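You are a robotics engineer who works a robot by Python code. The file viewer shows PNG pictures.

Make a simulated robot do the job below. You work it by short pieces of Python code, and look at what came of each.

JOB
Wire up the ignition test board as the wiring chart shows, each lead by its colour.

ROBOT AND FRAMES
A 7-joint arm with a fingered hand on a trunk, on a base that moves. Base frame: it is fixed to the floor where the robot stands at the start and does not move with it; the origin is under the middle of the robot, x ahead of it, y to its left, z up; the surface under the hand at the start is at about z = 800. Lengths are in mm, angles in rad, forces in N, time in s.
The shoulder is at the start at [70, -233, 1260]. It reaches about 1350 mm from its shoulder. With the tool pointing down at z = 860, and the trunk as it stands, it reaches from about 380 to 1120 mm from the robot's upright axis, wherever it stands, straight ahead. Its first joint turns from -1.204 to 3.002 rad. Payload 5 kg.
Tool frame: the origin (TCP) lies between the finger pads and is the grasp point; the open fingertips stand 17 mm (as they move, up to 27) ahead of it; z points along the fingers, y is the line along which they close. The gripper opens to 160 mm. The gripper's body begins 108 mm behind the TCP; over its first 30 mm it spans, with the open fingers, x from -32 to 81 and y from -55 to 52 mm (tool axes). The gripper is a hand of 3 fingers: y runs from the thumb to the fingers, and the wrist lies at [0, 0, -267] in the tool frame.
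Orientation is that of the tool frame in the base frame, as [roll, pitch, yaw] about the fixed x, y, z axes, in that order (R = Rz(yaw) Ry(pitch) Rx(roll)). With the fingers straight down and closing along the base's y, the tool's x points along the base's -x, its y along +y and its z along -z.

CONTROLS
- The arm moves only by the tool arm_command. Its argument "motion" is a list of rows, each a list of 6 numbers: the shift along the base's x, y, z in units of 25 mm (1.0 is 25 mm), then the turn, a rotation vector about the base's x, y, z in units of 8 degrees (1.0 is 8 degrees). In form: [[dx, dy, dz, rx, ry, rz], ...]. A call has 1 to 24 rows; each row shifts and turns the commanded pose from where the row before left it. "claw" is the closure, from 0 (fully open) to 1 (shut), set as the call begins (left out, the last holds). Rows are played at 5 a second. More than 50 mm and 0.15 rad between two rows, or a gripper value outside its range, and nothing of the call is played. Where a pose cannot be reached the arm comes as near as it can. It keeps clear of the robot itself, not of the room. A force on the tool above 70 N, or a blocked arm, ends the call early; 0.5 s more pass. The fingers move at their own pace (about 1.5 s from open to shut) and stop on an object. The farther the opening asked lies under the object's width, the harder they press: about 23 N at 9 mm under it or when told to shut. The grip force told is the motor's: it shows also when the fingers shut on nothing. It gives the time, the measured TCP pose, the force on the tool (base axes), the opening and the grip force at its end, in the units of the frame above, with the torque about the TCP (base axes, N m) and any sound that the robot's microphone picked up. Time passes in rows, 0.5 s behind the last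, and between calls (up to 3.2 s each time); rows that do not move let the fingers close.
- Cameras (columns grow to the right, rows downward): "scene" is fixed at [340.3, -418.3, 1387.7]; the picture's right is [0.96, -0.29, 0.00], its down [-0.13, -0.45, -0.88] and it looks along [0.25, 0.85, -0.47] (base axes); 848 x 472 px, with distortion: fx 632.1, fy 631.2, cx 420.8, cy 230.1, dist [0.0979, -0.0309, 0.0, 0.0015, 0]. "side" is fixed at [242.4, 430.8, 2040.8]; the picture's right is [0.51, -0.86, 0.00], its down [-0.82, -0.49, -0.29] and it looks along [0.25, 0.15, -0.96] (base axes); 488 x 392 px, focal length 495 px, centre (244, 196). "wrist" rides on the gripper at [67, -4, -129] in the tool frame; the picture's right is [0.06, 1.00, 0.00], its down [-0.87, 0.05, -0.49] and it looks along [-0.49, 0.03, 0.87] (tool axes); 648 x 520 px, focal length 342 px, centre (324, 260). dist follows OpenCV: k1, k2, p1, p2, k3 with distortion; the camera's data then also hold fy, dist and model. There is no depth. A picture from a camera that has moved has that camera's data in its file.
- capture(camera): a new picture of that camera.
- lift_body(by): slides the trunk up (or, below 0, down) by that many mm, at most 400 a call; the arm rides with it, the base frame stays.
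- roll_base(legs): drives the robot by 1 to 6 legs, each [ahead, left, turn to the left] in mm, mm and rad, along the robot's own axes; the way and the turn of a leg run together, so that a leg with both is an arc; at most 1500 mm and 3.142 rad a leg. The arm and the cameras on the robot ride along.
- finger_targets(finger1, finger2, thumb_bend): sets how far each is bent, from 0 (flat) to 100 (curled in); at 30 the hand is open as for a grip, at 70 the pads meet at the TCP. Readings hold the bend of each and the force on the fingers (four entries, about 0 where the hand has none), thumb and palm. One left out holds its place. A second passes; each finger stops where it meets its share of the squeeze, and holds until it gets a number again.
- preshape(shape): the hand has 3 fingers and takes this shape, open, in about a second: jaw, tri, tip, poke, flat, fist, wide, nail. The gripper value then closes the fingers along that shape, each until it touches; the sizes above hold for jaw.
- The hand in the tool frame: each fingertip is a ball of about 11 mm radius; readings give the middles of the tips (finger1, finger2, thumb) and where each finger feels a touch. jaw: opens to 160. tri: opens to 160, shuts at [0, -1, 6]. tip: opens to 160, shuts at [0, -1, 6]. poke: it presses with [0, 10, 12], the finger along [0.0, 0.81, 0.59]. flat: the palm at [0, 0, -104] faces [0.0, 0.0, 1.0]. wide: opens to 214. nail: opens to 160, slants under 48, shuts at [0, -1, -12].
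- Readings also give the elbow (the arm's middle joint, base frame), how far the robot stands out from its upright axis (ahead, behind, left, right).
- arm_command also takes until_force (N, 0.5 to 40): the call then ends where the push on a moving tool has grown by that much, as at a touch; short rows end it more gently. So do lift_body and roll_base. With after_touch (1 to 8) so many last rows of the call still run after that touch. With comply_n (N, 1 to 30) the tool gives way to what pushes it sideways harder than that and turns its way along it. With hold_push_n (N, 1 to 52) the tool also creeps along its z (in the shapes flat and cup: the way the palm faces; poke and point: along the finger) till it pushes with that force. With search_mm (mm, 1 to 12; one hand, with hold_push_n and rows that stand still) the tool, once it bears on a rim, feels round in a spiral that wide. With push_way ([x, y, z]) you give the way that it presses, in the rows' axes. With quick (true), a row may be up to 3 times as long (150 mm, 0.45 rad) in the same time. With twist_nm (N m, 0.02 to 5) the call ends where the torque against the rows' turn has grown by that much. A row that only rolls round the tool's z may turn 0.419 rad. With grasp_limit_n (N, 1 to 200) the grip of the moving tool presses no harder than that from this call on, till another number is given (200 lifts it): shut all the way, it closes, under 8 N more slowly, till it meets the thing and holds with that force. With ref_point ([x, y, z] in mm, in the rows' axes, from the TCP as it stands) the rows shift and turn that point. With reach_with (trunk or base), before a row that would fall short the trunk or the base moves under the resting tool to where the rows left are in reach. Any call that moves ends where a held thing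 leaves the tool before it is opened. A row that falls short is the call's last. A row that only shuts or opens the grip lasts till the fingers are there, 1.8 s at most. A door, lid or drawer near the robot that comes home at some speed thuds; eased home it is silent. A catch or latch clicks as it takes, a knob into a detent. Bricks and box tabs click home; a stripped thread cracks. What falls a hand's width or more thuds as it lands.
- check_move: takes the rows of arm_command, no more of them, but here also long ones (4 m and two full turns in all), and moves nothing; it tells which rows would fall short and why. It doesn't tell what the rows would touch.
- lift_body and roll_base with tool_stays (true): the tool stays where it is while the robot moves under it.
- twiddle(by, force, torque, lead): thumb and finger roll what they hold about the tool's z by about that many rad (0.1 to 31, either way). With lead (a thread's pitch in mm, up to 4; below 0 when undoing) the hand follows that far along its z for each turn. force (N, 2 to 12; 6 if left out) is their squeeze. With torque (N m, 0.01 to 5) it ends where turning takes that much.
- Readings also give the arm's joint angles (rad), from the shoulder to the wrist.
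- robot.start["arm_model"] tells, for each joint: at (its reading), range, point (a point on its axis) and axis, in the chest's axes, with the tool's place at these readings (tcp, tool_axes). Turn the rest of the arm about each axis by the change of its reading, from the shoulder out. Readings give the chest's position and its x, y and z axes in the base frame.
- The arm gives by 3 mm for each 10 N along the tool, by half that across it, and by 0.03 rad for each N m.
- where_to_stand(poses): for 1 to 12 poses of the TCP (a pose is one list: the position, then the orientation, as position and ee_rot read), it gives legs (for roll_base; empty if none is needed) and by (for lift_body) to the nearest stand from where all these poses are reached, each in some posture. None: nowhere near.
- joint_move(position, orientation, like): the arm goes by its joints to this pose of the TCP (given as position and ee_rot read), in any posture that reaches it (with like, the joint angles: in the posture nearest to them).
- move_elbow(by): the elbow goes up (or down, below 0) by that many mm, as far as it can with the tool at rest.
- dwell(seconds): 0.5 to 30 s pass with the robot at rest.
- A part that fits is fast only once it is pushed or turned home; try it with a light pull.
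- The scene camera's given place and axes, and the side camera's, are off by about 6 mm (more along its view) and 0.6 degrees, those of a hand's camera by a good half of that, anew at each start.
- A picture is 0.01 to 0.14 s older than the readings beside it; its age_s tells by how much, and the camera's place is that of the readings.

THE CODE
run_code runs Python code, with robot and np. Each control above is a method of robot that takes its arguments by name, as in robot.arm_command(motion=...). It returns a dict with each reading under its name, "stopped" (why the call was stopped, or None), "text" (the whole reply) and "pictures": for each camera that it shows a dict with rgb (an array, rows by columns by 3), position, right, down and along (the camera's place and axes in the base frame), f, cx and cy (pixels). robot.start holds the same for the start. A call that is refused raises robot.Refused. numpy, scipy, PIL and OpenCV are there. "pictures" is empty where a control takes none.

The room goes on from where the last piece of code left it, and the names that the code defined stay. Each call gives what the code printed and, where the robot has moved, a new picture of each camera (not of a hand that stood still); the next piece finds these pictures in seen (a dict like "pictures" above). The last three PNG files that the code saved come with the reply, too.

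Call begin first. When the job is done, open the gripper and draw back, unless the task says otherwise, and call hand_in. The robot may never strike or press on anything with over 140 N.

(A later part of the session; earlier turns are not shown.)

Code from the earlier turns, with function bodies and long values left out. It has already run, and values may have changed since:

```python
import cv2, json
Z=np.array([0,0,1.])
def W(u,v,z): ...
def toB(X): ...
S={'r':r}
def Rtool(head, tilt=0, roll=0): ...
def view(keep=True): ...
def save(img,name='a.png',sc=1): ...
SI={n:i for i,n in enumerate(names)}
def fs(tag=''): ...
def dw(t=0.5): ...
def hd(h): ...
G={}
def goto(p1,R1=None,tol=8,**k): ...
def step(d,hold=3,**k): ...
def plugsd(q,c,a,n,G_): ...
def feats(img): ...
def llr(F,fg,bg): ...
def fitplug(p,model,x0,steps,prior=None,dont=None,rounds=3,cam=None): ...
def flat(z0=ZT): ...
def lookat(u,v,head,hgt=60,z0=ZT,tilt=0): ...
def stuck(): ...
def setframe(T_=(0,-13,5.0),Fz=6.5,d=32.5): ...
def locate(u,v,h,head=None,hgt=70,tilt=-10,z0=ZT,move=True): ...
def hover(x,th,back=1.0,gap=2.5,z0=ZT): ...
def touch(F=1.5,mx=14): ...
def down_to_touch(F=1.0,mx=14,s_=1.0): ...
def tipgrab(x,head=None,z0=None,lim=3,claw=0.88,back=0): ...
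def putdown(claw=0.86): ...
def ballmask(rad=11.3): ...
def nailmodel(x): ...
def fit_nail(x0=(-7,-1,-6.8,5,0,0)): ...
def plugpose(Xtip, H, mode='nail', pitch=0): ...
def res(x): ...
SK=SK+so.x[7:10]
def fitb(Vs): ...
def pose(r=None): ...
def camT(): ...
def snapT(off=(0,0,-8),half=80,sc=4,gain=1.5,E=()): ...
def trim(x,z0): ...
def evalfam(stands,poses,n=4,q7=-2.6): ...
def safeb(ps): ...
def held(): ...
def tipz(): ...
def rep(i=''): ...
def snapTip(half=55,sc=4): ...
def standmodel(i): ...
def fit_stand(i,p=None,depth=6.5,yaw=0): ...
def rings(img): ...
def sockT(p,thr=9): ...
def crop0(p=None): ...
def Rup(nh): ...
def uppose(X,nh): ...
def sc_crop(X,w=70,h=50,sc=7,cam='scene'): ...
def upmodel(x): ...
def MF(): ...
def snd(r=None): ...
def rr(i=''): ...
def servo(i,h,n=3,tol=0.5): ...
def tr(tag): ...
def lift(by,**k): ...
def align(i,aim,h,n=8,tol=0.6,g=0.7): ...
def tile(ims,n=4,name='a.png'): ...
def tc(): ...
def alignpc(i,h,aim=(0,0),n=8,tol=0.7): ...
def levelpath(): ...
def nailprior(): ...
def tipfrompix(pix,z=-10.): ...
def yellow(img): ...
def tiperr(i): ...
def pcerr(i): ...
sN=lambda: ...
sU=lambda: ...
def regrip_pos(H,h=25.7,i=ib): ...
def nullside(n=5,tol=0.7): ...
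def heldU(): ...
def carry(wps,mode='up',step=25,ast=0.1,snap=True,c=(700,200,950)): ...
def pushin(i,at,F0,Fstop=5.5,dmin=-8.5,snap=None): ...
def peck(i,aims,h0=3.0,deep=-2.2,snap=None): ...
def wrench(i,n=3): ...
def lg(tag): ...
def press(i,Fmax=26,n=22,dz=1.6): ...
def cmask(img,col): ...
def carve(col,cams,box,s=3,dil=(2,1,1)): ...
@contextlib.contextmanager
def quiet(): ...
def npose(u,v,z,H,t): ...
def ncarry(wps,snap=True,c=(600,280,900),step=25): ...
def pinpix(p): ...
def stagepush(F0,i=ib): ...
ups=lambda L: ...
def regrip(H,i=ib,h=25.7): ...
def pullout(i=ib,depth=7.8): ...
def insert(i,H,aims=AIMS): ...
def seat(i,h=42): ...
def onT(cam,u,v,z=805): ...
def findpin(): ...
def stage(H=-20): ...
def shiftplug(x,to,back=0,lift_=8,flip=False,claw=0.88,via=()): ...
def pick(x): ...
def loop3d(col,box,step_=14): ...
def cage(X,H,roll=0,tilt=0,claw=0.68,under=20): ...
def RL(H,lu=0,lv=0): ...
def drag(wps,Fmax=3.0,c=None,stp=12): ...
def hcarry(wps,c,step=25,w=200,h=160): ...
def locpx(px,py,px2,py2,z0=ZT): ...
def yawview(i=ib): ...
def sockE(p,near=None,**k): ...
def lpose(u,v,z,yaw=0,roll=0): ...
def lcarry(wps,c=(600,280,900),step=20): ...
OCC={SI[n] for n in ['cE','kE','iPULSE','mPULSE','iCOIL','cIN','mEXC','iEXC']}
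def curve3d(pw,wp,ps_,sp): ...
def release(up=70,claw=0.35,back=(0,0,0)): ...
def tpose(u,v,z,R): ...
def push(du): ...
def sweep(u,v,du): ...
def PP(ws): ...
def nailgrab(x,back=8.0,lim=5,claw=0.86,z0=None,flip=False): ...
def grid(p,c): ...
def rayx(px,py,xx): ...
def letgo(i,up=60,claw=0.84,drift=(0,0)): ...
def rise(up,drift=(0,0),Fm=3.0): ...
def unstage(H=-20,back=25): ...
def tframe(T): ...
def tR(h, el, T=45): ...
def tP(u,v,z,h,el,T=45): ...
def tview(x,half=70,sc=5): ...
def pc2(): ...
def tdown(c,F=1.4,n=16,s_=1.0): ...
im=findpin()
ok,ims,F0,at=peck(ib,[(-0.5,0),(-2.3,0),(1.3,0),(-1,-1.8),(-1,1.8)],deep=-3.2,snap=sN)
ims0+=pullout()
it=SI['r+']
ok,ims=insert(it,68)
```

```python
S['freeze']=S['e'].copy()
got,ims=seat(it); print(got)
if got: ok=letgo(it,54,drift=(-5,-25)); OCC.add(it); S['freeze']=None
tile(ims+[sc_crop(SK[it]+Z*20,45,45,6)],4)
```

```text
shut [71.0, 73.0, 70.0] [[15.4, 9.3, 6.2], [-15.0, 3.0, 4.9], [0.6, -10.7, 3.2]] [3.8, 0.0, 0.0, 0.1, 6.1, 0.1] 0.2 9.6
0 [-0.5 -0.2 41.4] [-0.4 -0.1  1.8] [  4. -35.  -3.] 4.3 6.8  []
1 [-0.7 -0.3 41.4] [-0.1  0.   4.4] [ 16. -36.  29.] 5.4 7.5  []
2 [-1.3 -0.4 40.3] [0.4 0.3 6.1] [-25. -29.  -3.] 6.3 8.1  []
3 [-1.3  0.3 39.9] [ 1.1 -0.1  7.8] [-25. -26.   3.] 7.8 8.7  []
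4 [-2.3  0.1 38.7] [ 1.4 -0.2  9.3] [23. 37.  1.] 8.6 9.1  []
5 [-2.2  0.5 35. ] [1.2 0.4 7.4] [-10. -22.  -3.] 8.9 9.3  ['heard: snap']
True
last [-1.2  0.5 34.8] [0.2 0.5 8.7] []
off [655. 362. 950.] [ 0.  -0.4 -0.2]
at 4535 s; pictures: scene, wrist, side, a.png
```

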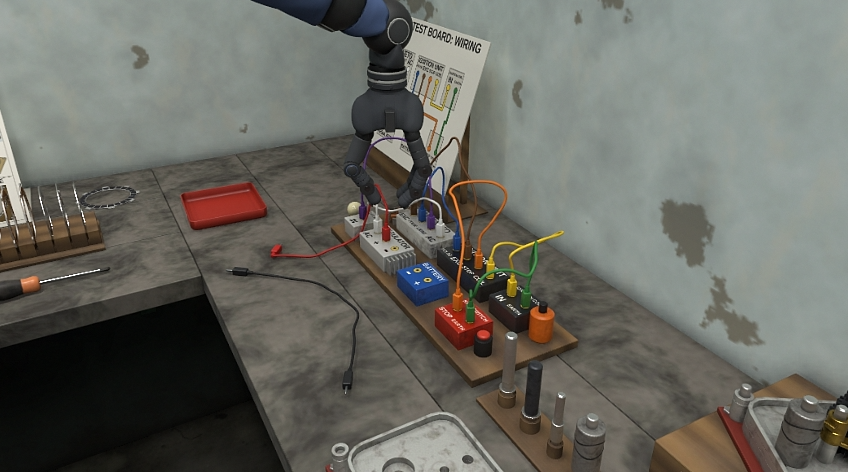

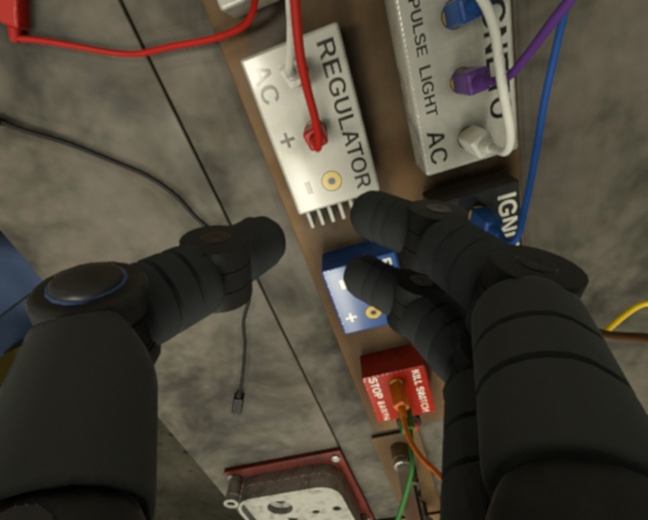

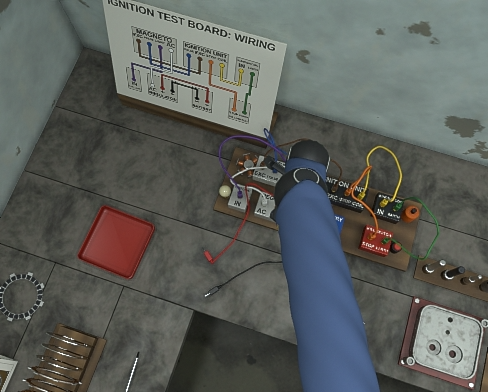

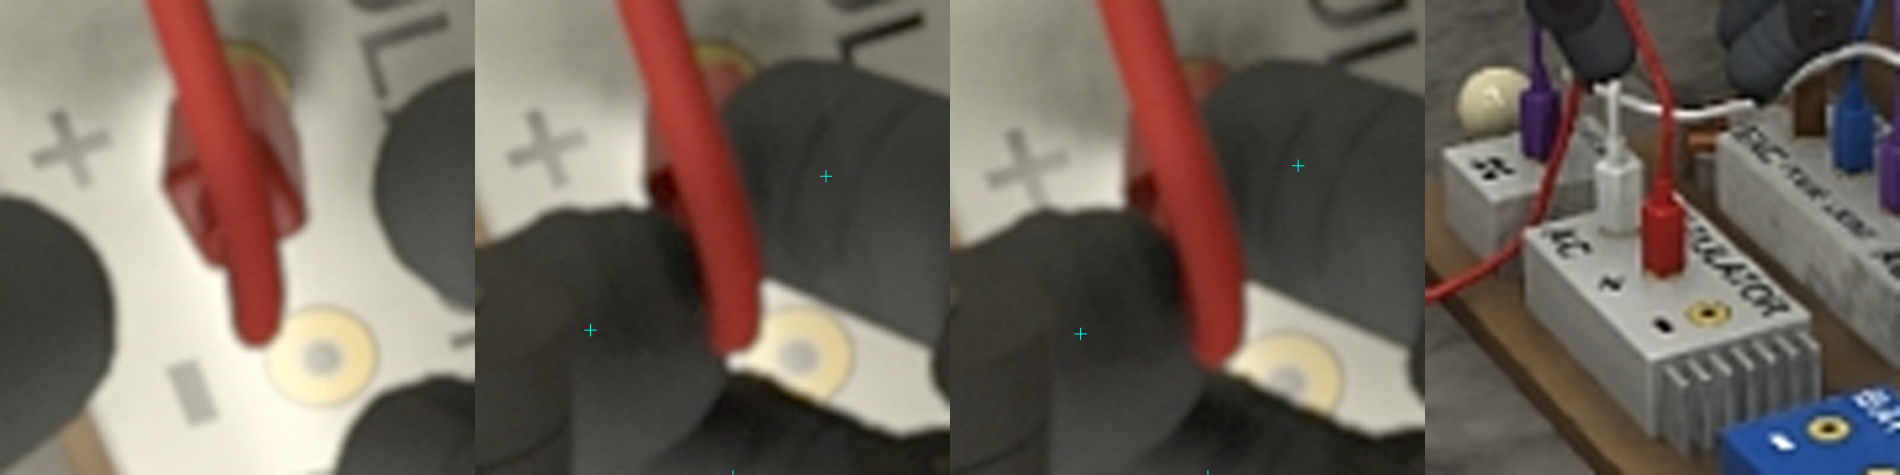

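```python
rise(9,(-15,-25)); rise(9,(-60,-10))
goto(W(500,220,950),Rtool(40,0))
x,im=locate(467,128,235,hgt=60); save(im,'a.png')
```

```text
off [641. 336. 960.] [-0.3 -0.  -0.2]
Traceback (most recent call last):
  File "code323", line 1, in <module>
    rise(9,(-15,-25)); rise(9,(-60,-10))
                       ~~~~^^^^^^^^^^^^^
  File "code279", line 9, in rise
    step(W(drift[0]/n,drift[1]/n,up/n),2)
    ~~~~^^^^^^^^^^^^^^^^^^^^^^^^^^^^^^^^^
  File "code43", line 3, in step
    return cmd(motion=[list(map(float,np.r_[np.array(d)/25,0,0,0]))]+[[0]*6]*hold,**k)
  File "code5", line 11, in cmd
    def cmd(**k): return upd(robot.arm_command(**k))
                             ~~~~~~~~~~~~~~~~~^^^^^
Refused: row 1 steps farther than a row can; nothing moved
at 4536 s; pictures: scene, wrist, side
```

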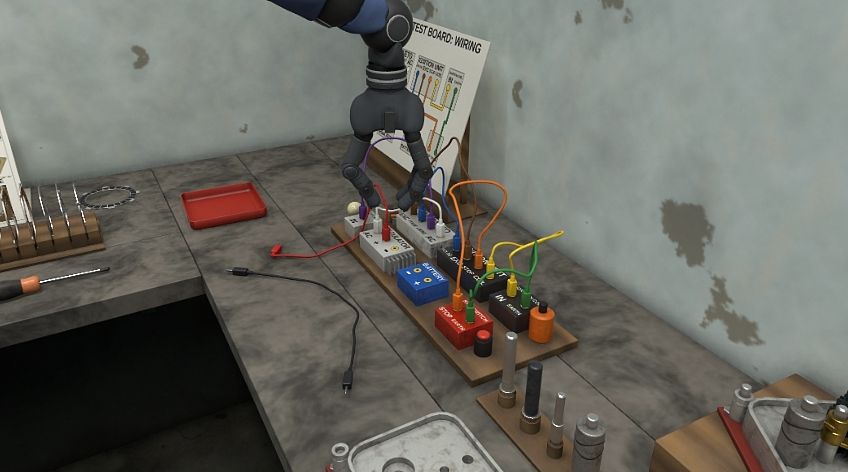

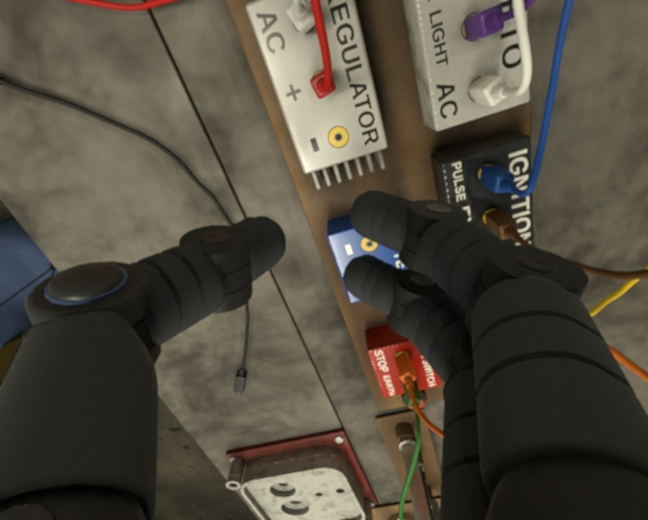

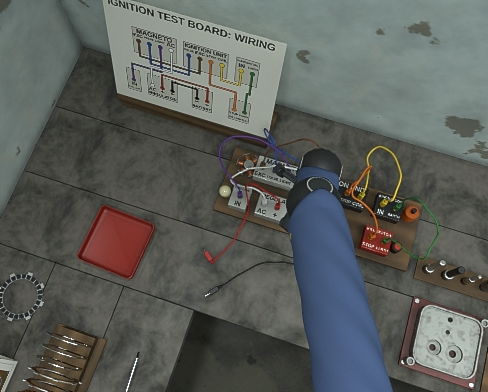

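```python
goto(W(560,310,965)); goto(W(490,200,940),Rtool(40,0))
x,im=locate(467,128,235,hgt=60); save(im,'a.png')
```

```text
pose error (np.float64(5.6087644325540165), np.float64(0.3307982185781204))
plug [472.4  131.36 238.2 ] 1.0 0.05
at 4541 s; pictures: scene, wrist, side, a.png
```

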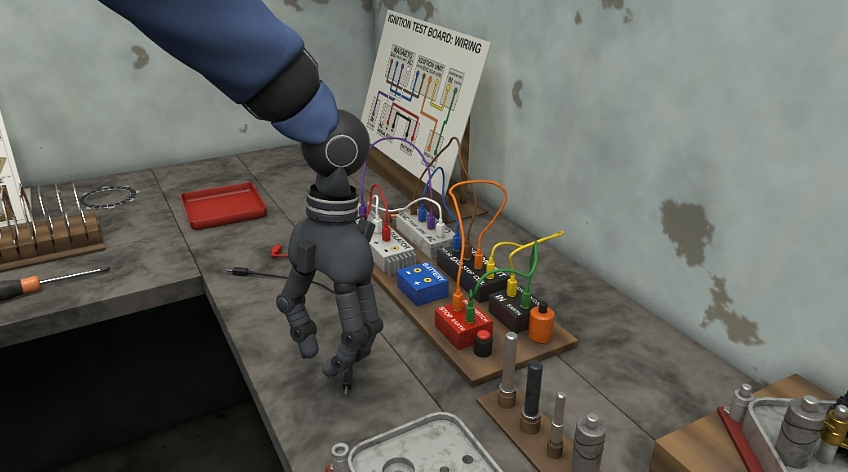

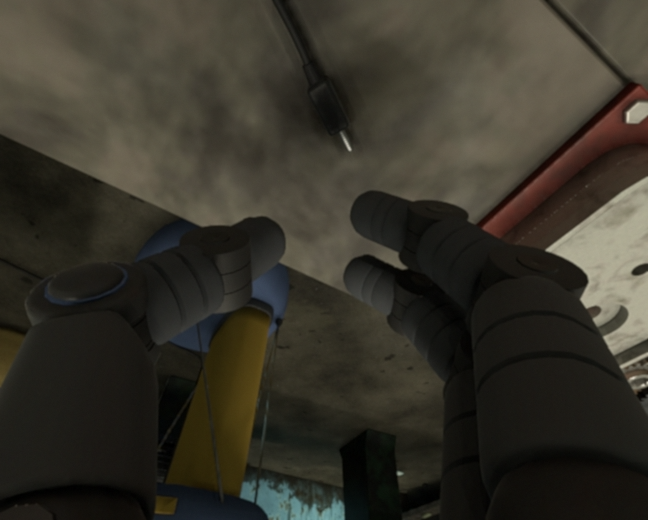

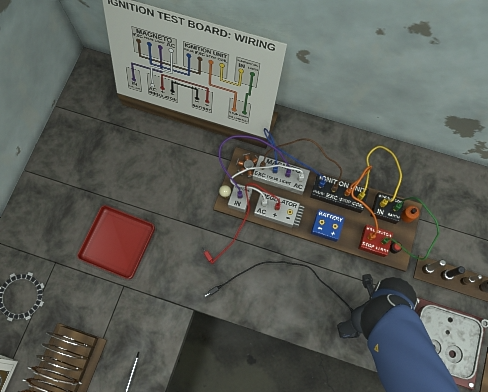

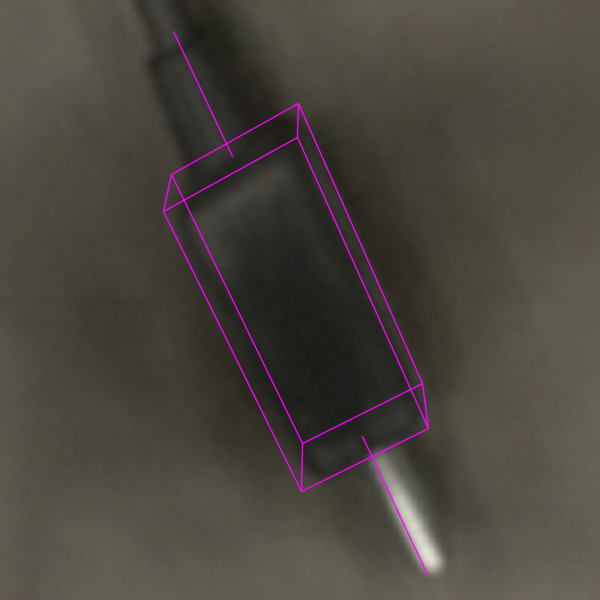

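```python
x=np.array([472.9,130.8,238.])
ims=nailgrab(x); print(G['c'],G['tip']); assert held(); nailprior(); ims=[ims[0],ims[-1]]
hcarry([(470,170,900,50,0,0),(470,220,1010,40,0,0)],(520,280,850)); dw(2); ims.append(sc_crop(W(500,250,920),100,100,3))
hcarry([(465,185,900,48,0,0),(462,150,835,55,0,0),(460,143,812,55,0,0)],(520,280,850)); ims.append(sc_crop(W(470,170,820),60,60,5))
putdown()
x,im=locate(456,137,235,hgt=60); ims+=[im,sc_crop(W(x[0],x[1],810),30,30,10)]
tile(ims,3)
```

```text
pose error (np.float64(5.40551379737786), np.float64(0.36833924566306214))
trim [472.77 133.07 237.78] [-0.1  2.3 -0.2] 0.96 0.14
touch 10 [478.35 140.22 798.9 ] err [-0.2  0.3  0. ] [-0.51, -0.92, 3.71] [[15.8, 18.1, -1.7], [-13.5, 17.9, -0.9], [-0.5, -22.6, -1.5]]
 [74.0, 73.0, 59.0] [[15.1, 12.2, -12.1], [-14.7, 13.5, -11.5], [-0.7, -16.2, -12.2]] [1.4, 4.5, 0.1, 0.0, 5.6, 0.0] 5.1 5.2
[[13.6, 5.1, -7.4], [-14.2, 6.3, -8.4], [-0.7, -6.8, -12.7]]
 [74.0, 73.0, 59.0] [[15.1, 12.2, -12.1], [-14.7, 13.5, -11.5], [-0.7, -16.2, -12.2]] [0.8, 2.9, 0.0, 0.0, 4.8, 0.0] 5.0 5.2
[[12.3, 2.9, -8.8], [-15.4, 4.1, -12.1], [-1.1, -5.5, -12.2]] None
in hand [-9.5  -0.92 -6.8   4.3   0.37  4.03] tip [-35.93  -2.91  -6.77] 0.96 0.13
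[-9.5  -0.92 -6.8 ] [-35.93  -2.91  -6.77]
[469. 169. 901.] [-0.1  0.1 -0.6] []
[ 474.  220. 1012.] [-0.5  0.   0.1] []
[462. 185. 897.] [ 1.  -0.  -0.3] []
[461. 151. 834.] [ 0.1  0.7 -0.5] []
[460. 142. 812.] [0.1 0.1 0. ] []
touch 13 [461.19 142.73 800.5 ] [-0.23, 0.38, 0.0] [0.9, 2.7, 0.0, 0.1, 4.4, 0.0] [[12.4, 2.8, -8.8], [-14.5, 4.0, -12.2], [-1.5, -5.8, -12.1]]
open [70.0, 70.0, 55.0] [[15.0, 22.1, -11.9], [-14.2, 21.0, -11.8], [0.2, -23.0, -13.0]] [0.1, 0.0, 0.1, 0.0, 0.0, 0.0] 21.6 0.1
plug [453.68 135.21 227.61] 1.0 0.08
at 4587 s; pictures: scene, wrist, side, a.png
```

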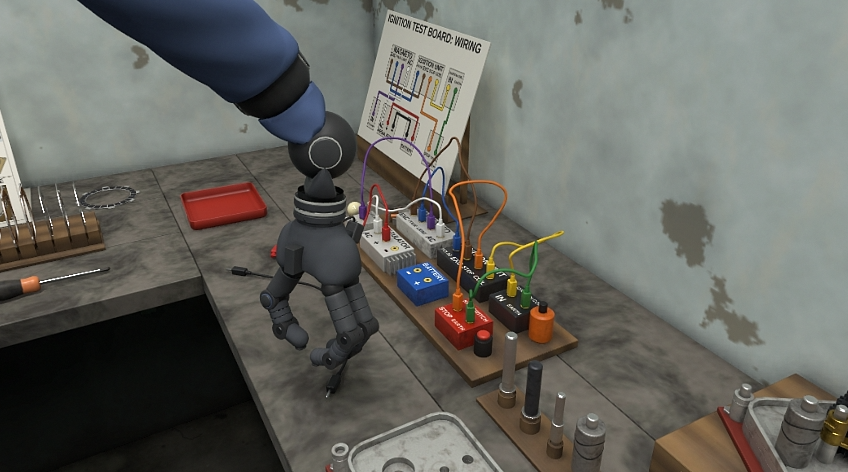

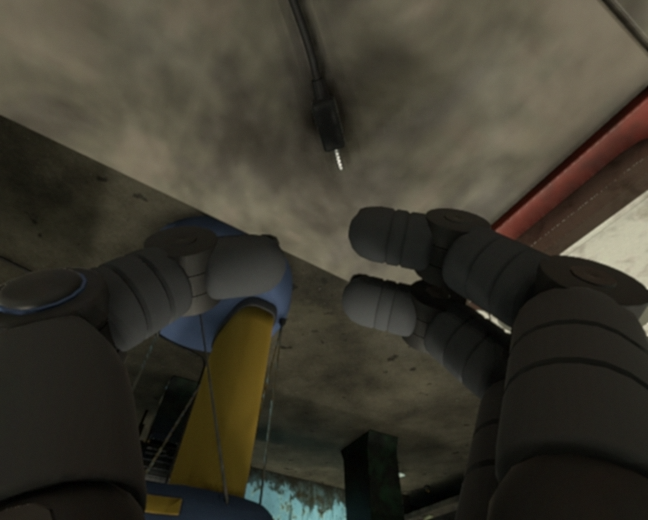

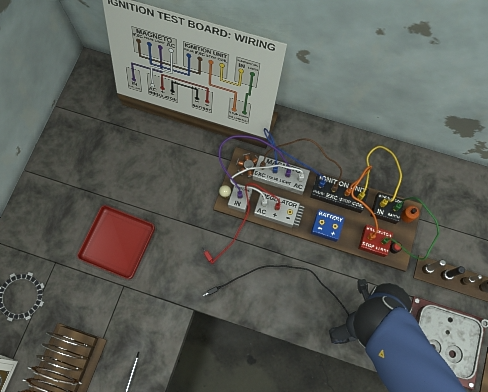

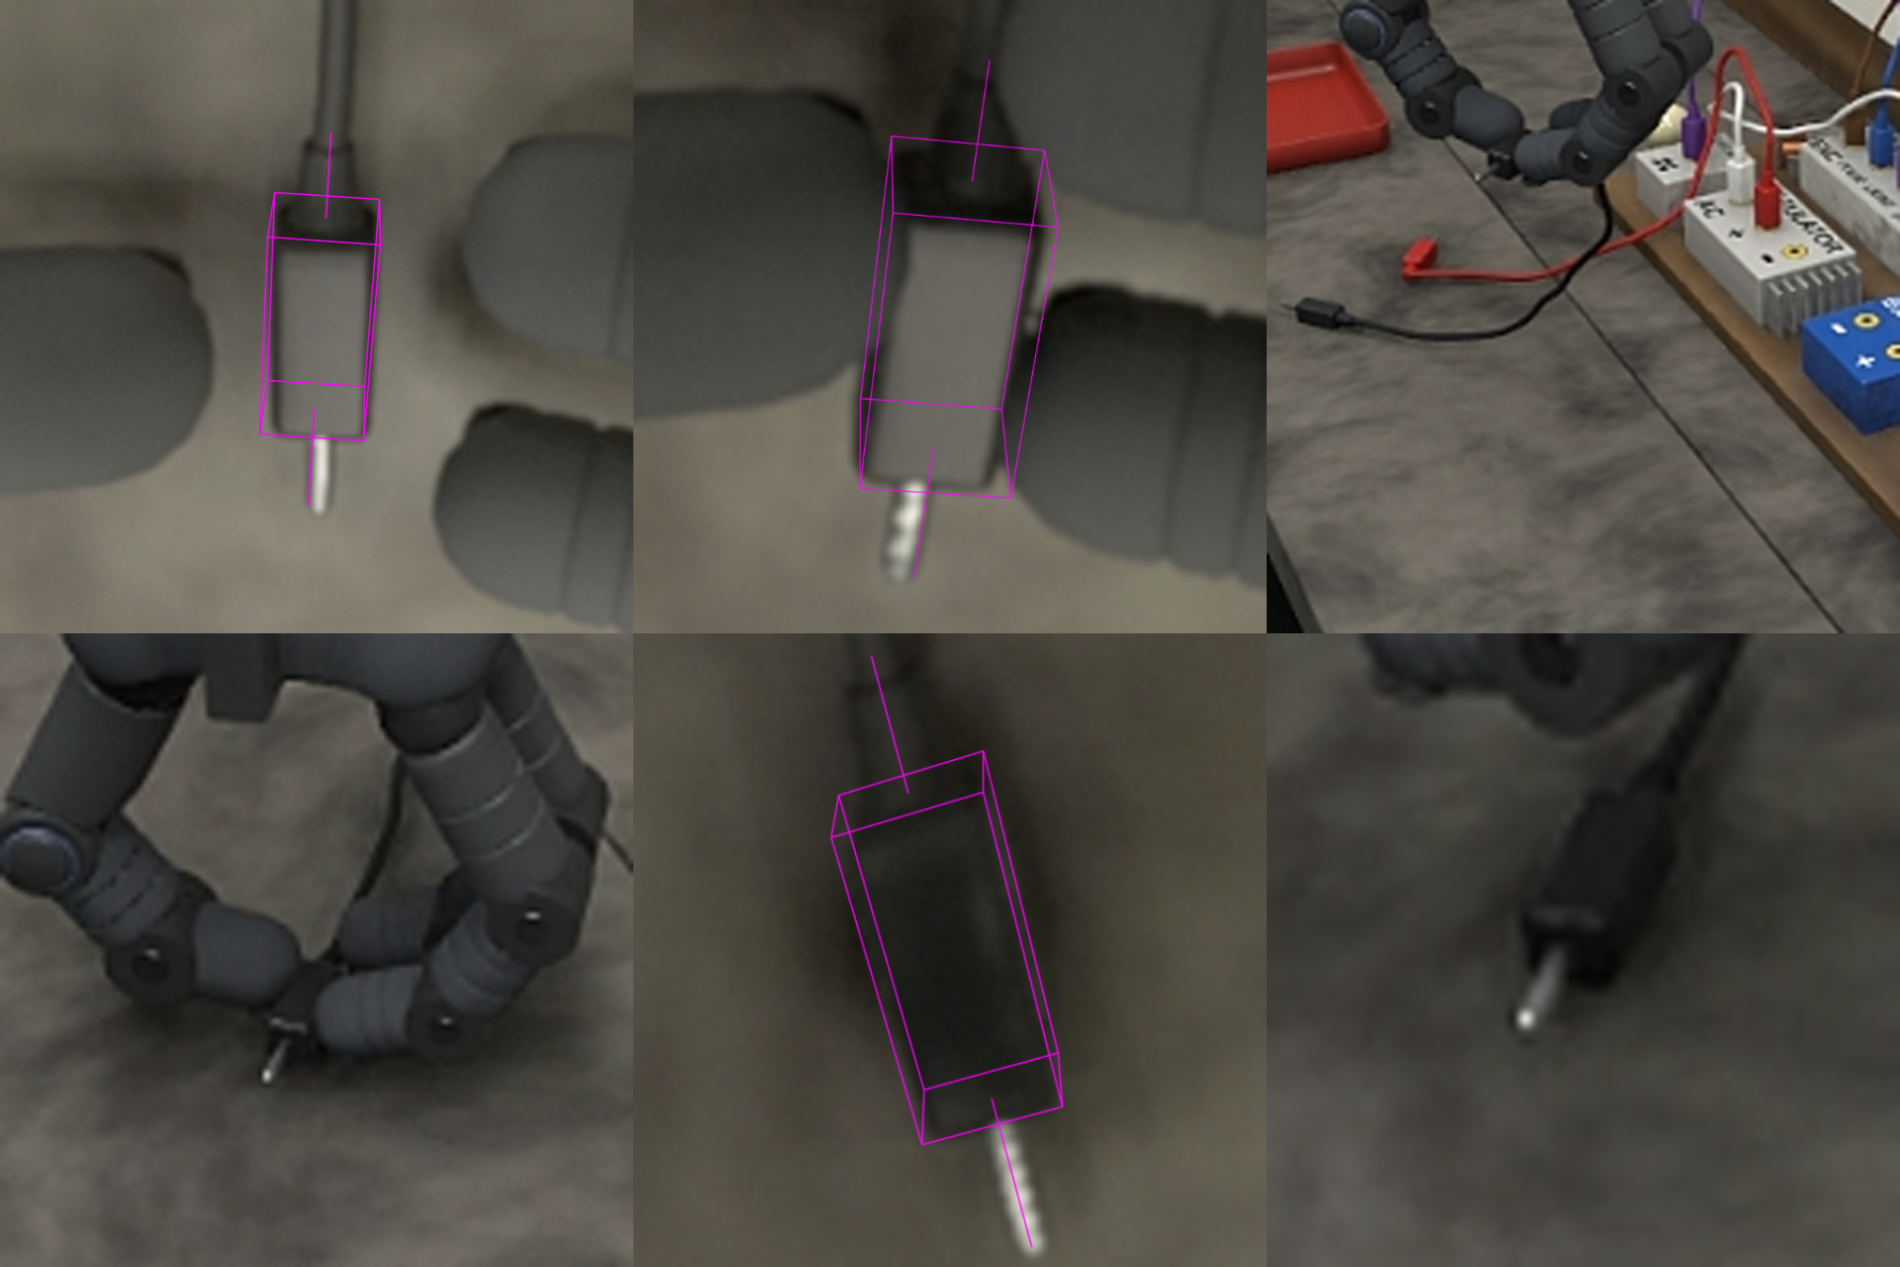

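```python
ims=nailgrab(x); print(G['c'],G['tip']); assert held(); nailprior(); ims=[ims[-1]]
ncarry([(440,190,900,30,5),(450,250,985,15,20),(470,255,990,5,50)]); i2=lcarry([(510,250,990,0,10),(560,252,930,0,10)]); dw(3); ims+=i2[-2:]
lcarry([(510,250,990,0,20)]); ncarry([(470,255,990,5,50),(450,250,985,15,20)])
hcarry([(470,210,930,40,0,0),(455,165,860,55,0,0),(450,150,808,58,0,0)],(520,280,850)); ims.append(sc_crop(W(470,170,820),60,60,5))
putdown()
x,im=locate(446,143,220,hgt=60); ims+=[im,sc_crop(W(x[0],x[1],810),30,30,10)]
tile(ims,3)
```

```text
trim [455.01 134.47 227.01] [ 1.3 -0.7 -0.6] 0.93 0.1
touch 7 [462.08 139.77 797.8 ] err [-0.6  1.2  0. ] [-0.69, -0.69, 3.19] [None, [-18.0, 19.1, -2.2], [-1.1, -23.3, -1.5]]
 [74.0, 73.0, 59.0] [[14.9, 12.0, -11.4], [-14.9, 13.3, -11.9], [0.4, -16.2, -12.5]] [1.7, 3.4, 0.2, 0.0, 4.6, 0.1] 6.2 5.1
[[12.7, 5.6, -6.7], [-15.4, 7.0, -9.0], [-1.2, -6.6, -13.1]]
 [74.0, 73.0, 59.0] [[14.9, 12.0, -11.4], [-15.2, 14.5, -11.7], [0.4, -16.2, -12.5]] [1.2, 2.3, 0.0, 0.0, 4.0, 0.0] 6.4 4.9
[[13.2, 4.3, -7.9], [-14.0, 4.7, -11.5], [-1.8, -5.8, -11.9]] None
in hand [-9.24 -0.76 -6.71  3.12 -0.11 -1.47] tip [-35.7   -2.2   -6.72] 0.99 0.11
[-9.24 -0.76 -6.71] [-35.7   -2.2   -6.72]
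[470. 211. 929.] [-0.  -0.2 -1. ] []
[455. 162. 858.] [ 0.2  0.1 -0.1] []
[449. 150. 811.] [-0.2  0.6  0.3] []
touch 10 [452.78 152.03 801.3 ] [0.09, -0.33, 2.22] [1.0, 2.2, 0.0, 0.0, 4.3, 0.1] [[10.5, 4.0, -3.4], [-13.8, 5.4, -13.4], [-2.7, -5.6, -12.1]]
open [70.0, 70.0, 55.0] [[15.1, 21.6, -11.9], [-14.9, 22.2, -12.0], [-0.1, -23.1, -13.5]] [0.0, 0.0, 0.1, 0.1, 0.0, 0.0] 21.3 0.0
plug [446.25 141.4  217.76] 1.0 0.06
at 4641 s; pictures: scene, wrist, side, a.png
```

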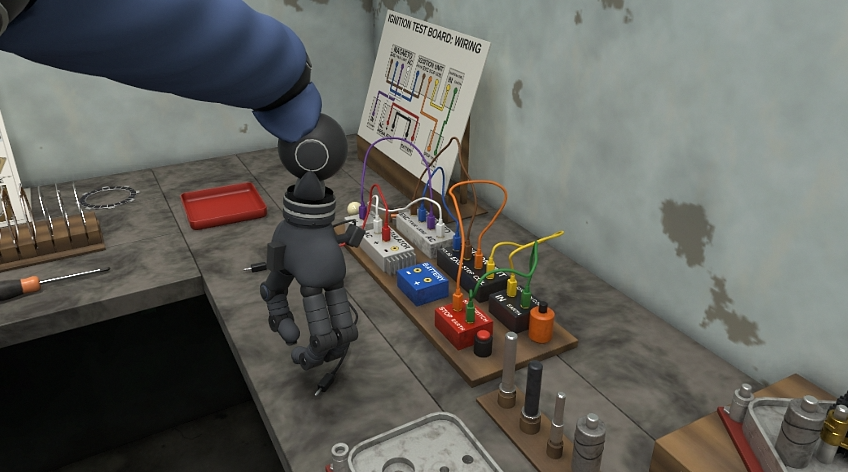

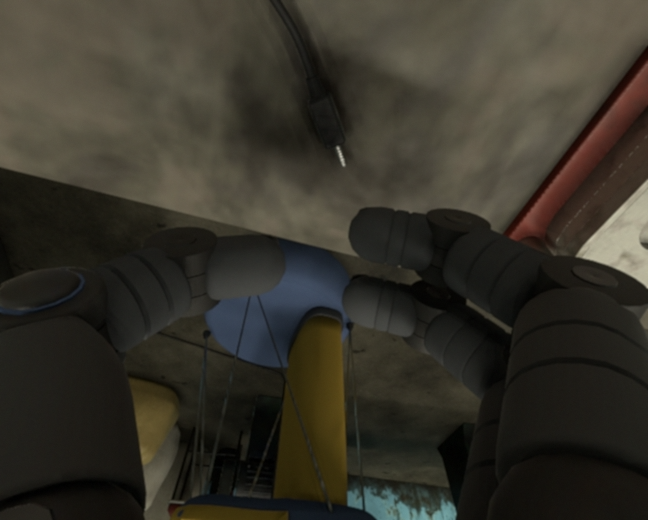

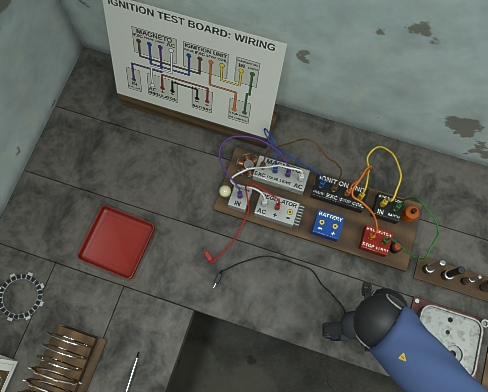

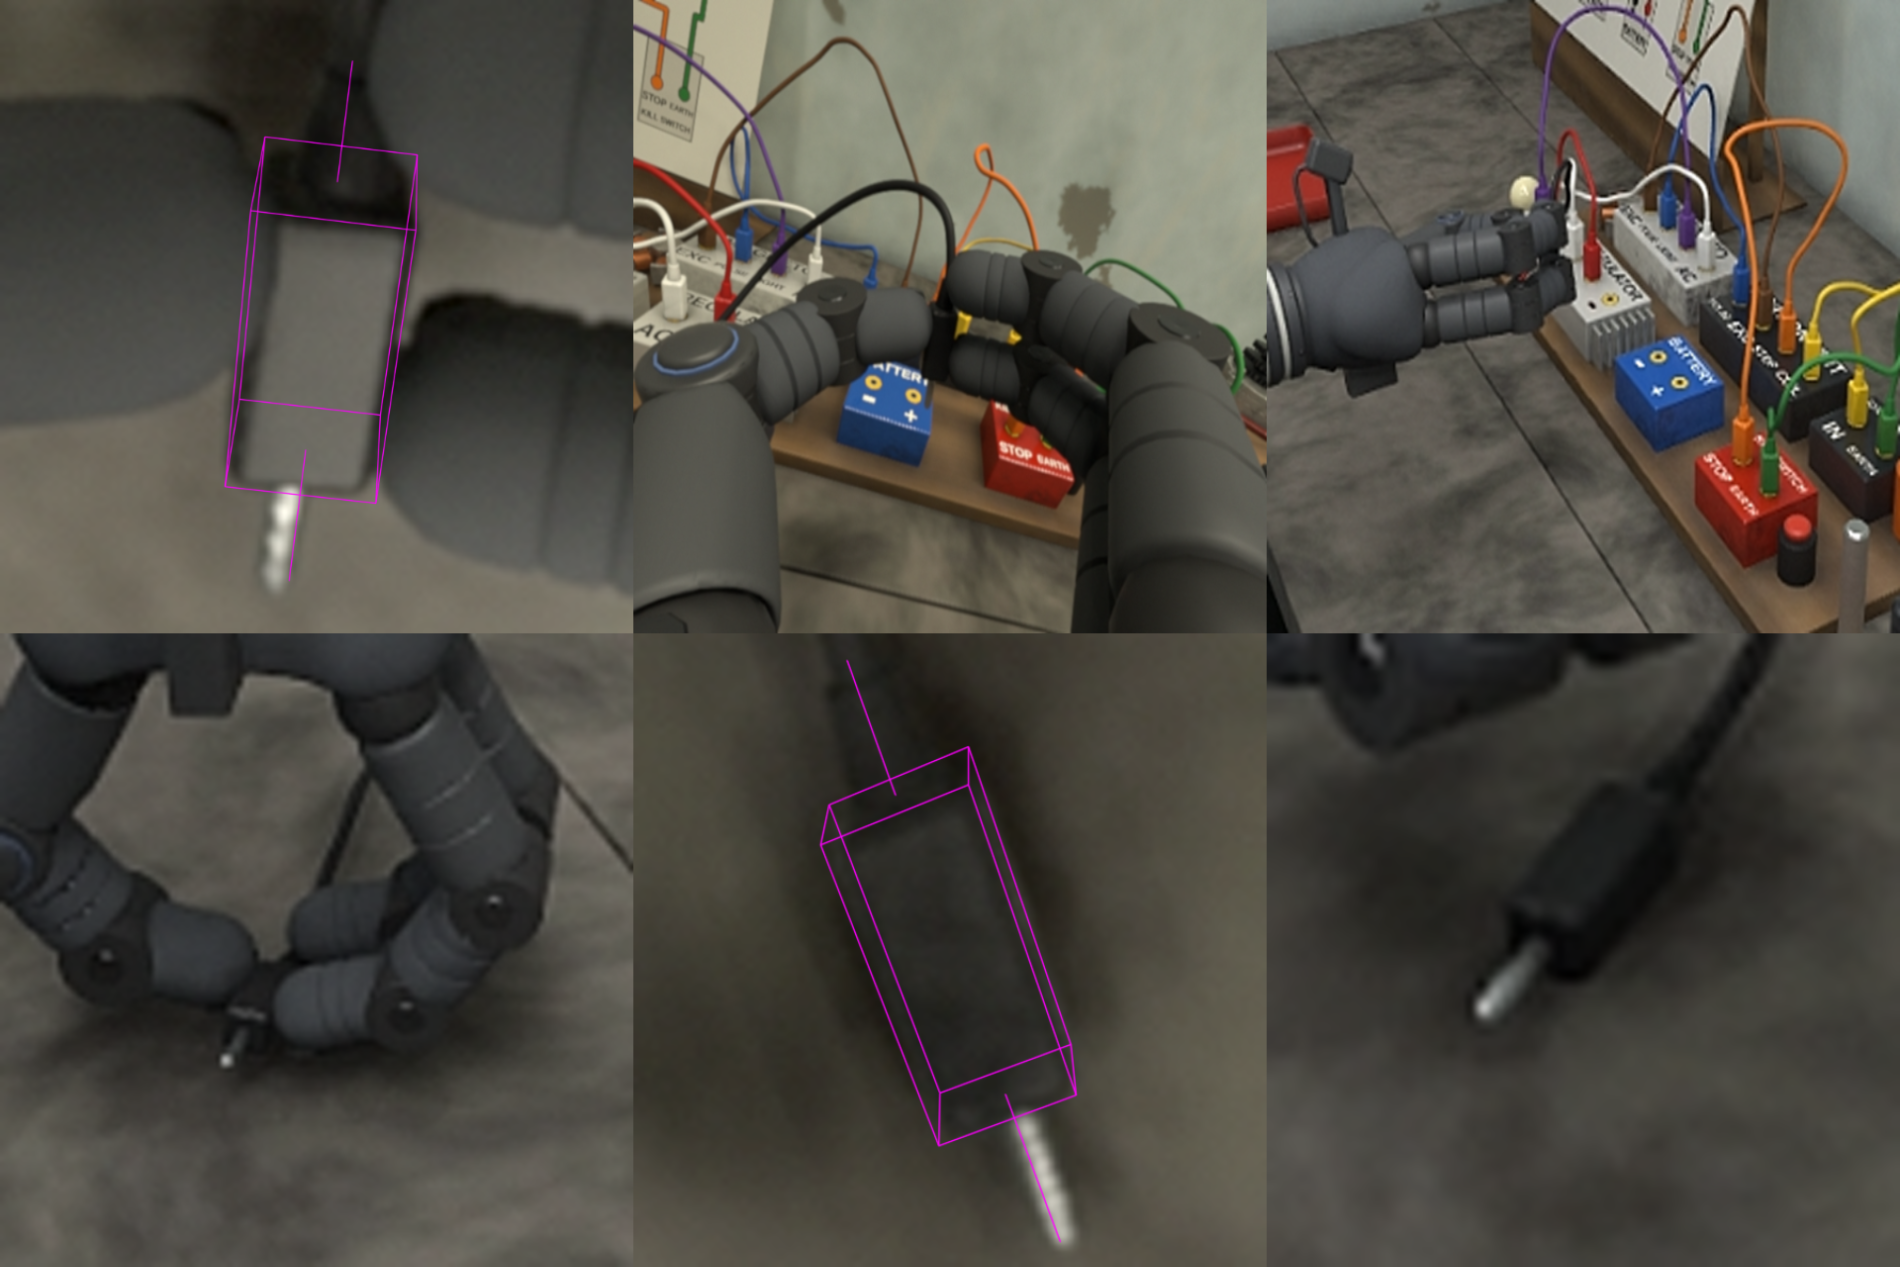

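```python
ims=nailgrab(x); print(G['c'],G['tip']); assert held(); nailprior(); ims=[ims[-1]]
ncarry([(430,170,890,25,5),(450,220,960,15,20),(470,240,970,5,50)])
ims2=lcarry([(520,245,965,0,30),(570,250,920,0,28),(600,256,888,0,18),(631,260,859,0,0)])
im=findpin(); fs()
tile(ims+ims2[1::2],3); save(im,'b.png')
```

```text
trim [446.55 141.89 217.61] [ 0.3  0.5 -0.1] 0.97 0.18
touch 7 [454.11 147.34 799.  ] err [-0.3 -0.   0. ] [0.41, 0.17, 2.23] [None, [-15.9, 19.3, -2.6], [-0.3, -23.0, -2.0]]
 [73.0, 73.0, 59.0] [[14.6, 13.2, -12.8], [-15.2, 14.2, -12.0], [-0.1, -16.1, -12.4]] [2.8, 4.1, 0.0, 0.1, 5.8, 0.1] 6.9 4.6
[[13.3, 8.3, -5.7], [-15.0, 7.2, -7.6], [-1.1, -8.3, -9.9]]
 [73.0, 73.0, 59.0] [[14.6, 13.2, -12.8], [-15.2, 14.2, -12.0], [-0.1, -16.1, -12.4]] [1.3, 2.3, 0.0, 0.1, 4.2, 0.0] 6.4 5.3
[[14.3, 3.9, -10.0], [-14.4, 4.9, -12.1], [-1.4, -5.4, -12.5]] None
in hand [-8.83 -1.09 -6.7   5.73  0.19  1.13] tip [-35.2   -3.73  -6.66] 0.98 0.11
[-8.83 -1.09 -6.7 ] [-35.2   -3.73  -6.66]
pin [304.84 321.55] 17.75 pitch -4.0 [-33.77  -3.18  -7.29]
 [73.0, 73.0, 59.0] [[14.6, 13.2, -12.8], [-15.2, 14.2, -12.0], [-0.1, -16.1, -12.4]] [1.3, 2.3, 0.0, 0.0, 3.8, 0.0] 6.2 5.2
at 4672 s; pictures: scene, wrist, side, a.png, b.png
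```

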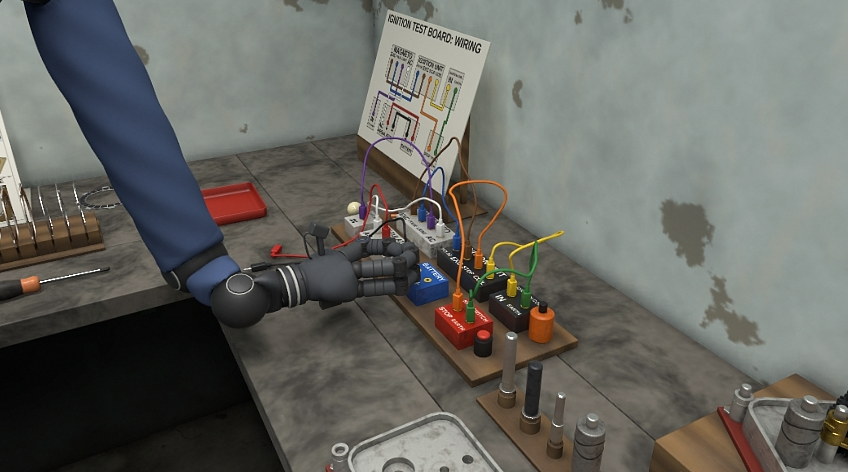

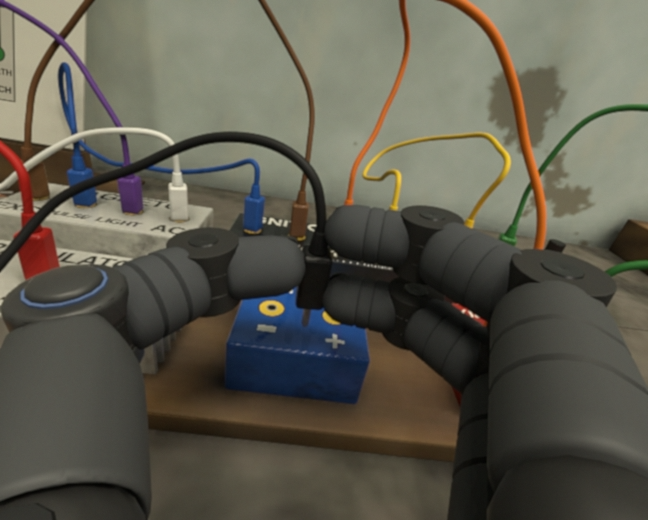

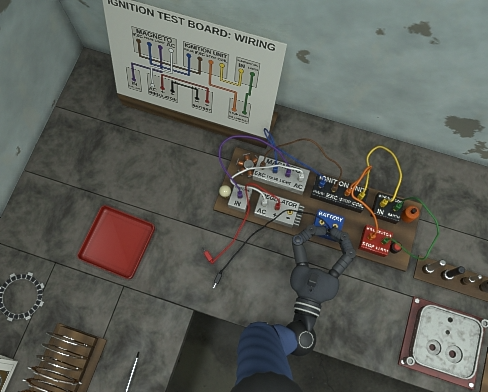

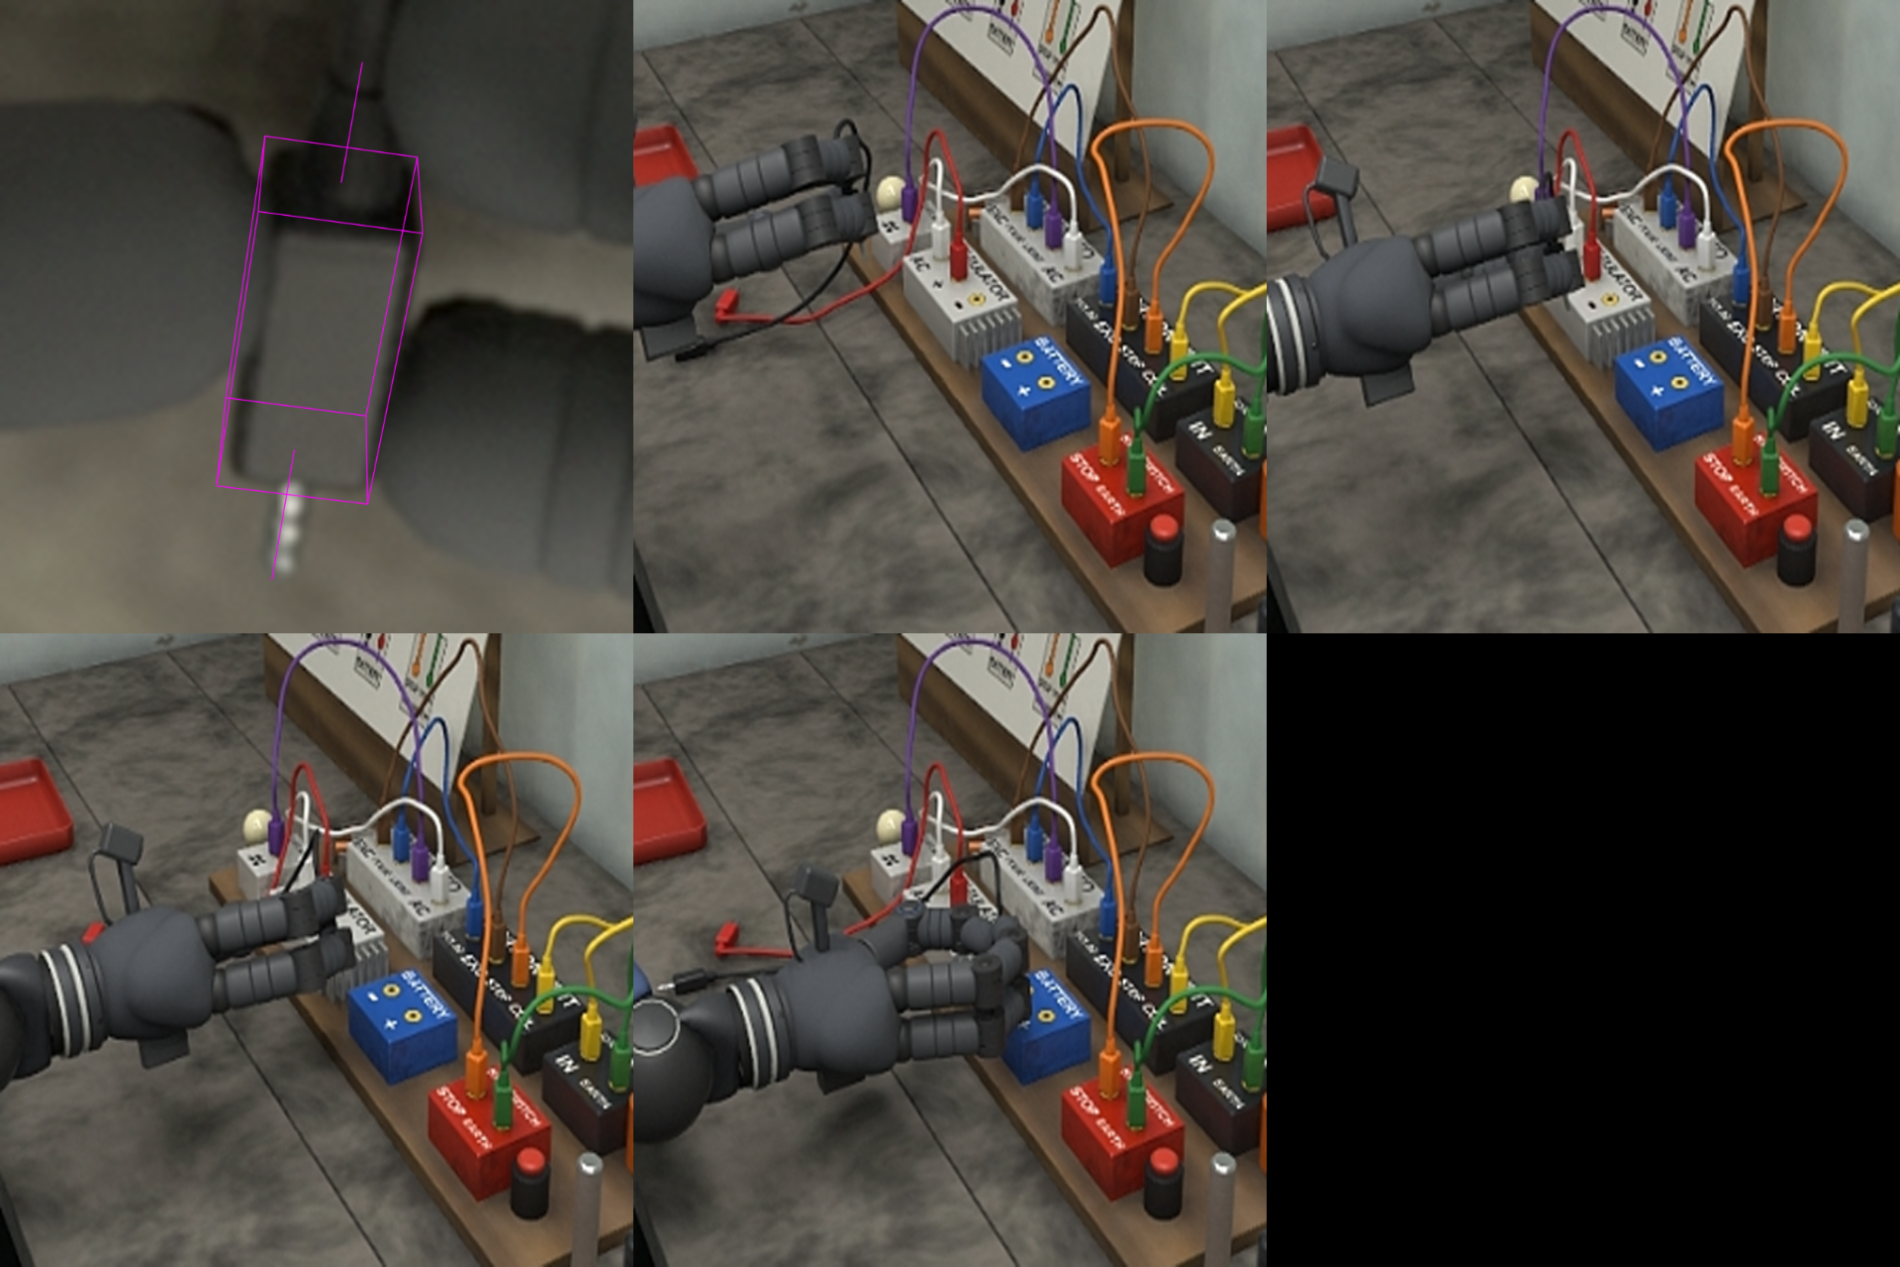

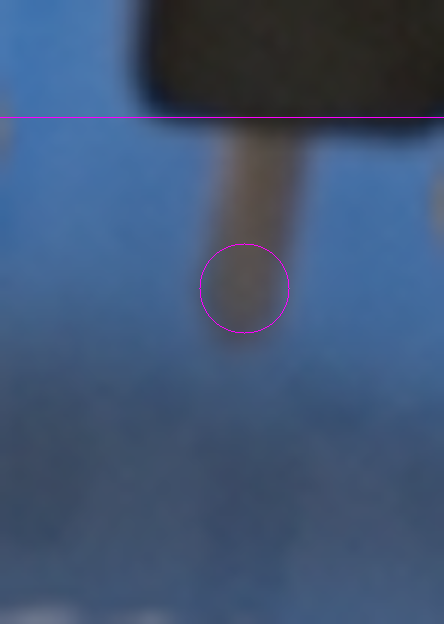

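```python
def pinim():
    pix,L,im=pinpix(view(False)); print('pin',pix,L); return im
def pindrag(u,v,yaw=0,back=5,N=3.0):
    with quiet(): goto(*lpose(u,v,853,yaw,0),step=12)
    dw(0.5); F0=MF(); ims=[]
    for k in range(12):
        step(-Z*0.9,2); F=MF()-F0
        if F[2]>N-0.7: break
    print('down',toB(pose()[0]+pose()[1]@G['tip']).round(1),F.round(1)); ims.append(sN())
    for k in range(int(back)):
        step(-hd(yaw)*1.0+Z*float(np.clip((F[2]-N)*0.25,-0.6,0.6)),2); F=MF()-F0; print(toB(pose()[0]+pose()[1]@G['tip']).round(1),F.round(1),S['r']['stopped'])
    ims.append(sN()); step(Z*8,2); ims.append(sN()); fs(); print(S['r'].get('touch'))
    return ims
ims=pindrag(648,260); im=pinim()
tile(ims+[im],4)
```

```text
down [646.6 262.4 847. ] [-1.1 -0.5  4.4]
[646.7 262.4 847. ] [-0.8 -0.8  4.6] None
[645.9 260.8 847.5] [-0.6 -0.2  1. ] None
[644.8 261.7 847. ] [-0.3 -0.1  1.6] None
[644.7 261.8 847. ] [-0.1  0.1  2.4] None
[643.3 262.  846.3] [0.5 0.4 2.2] None
 [73.0, 73.0, 59.0] [[14.6, 13.2, -12.8], [-14.5, 13.9, -11.0], [-0.1, -16.1, -12.4]] [1.3, 2.4, 0.1, 0.0, 4.0, 0.0] 6.1 5.4
[[14.2, 3.9, -9.9], [-13.7, 4.5, -11.5], [-0.6, -6.3, -12.1]]
pin None None
at 4687 s; pictures: scene, wrist, side, a.png
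```

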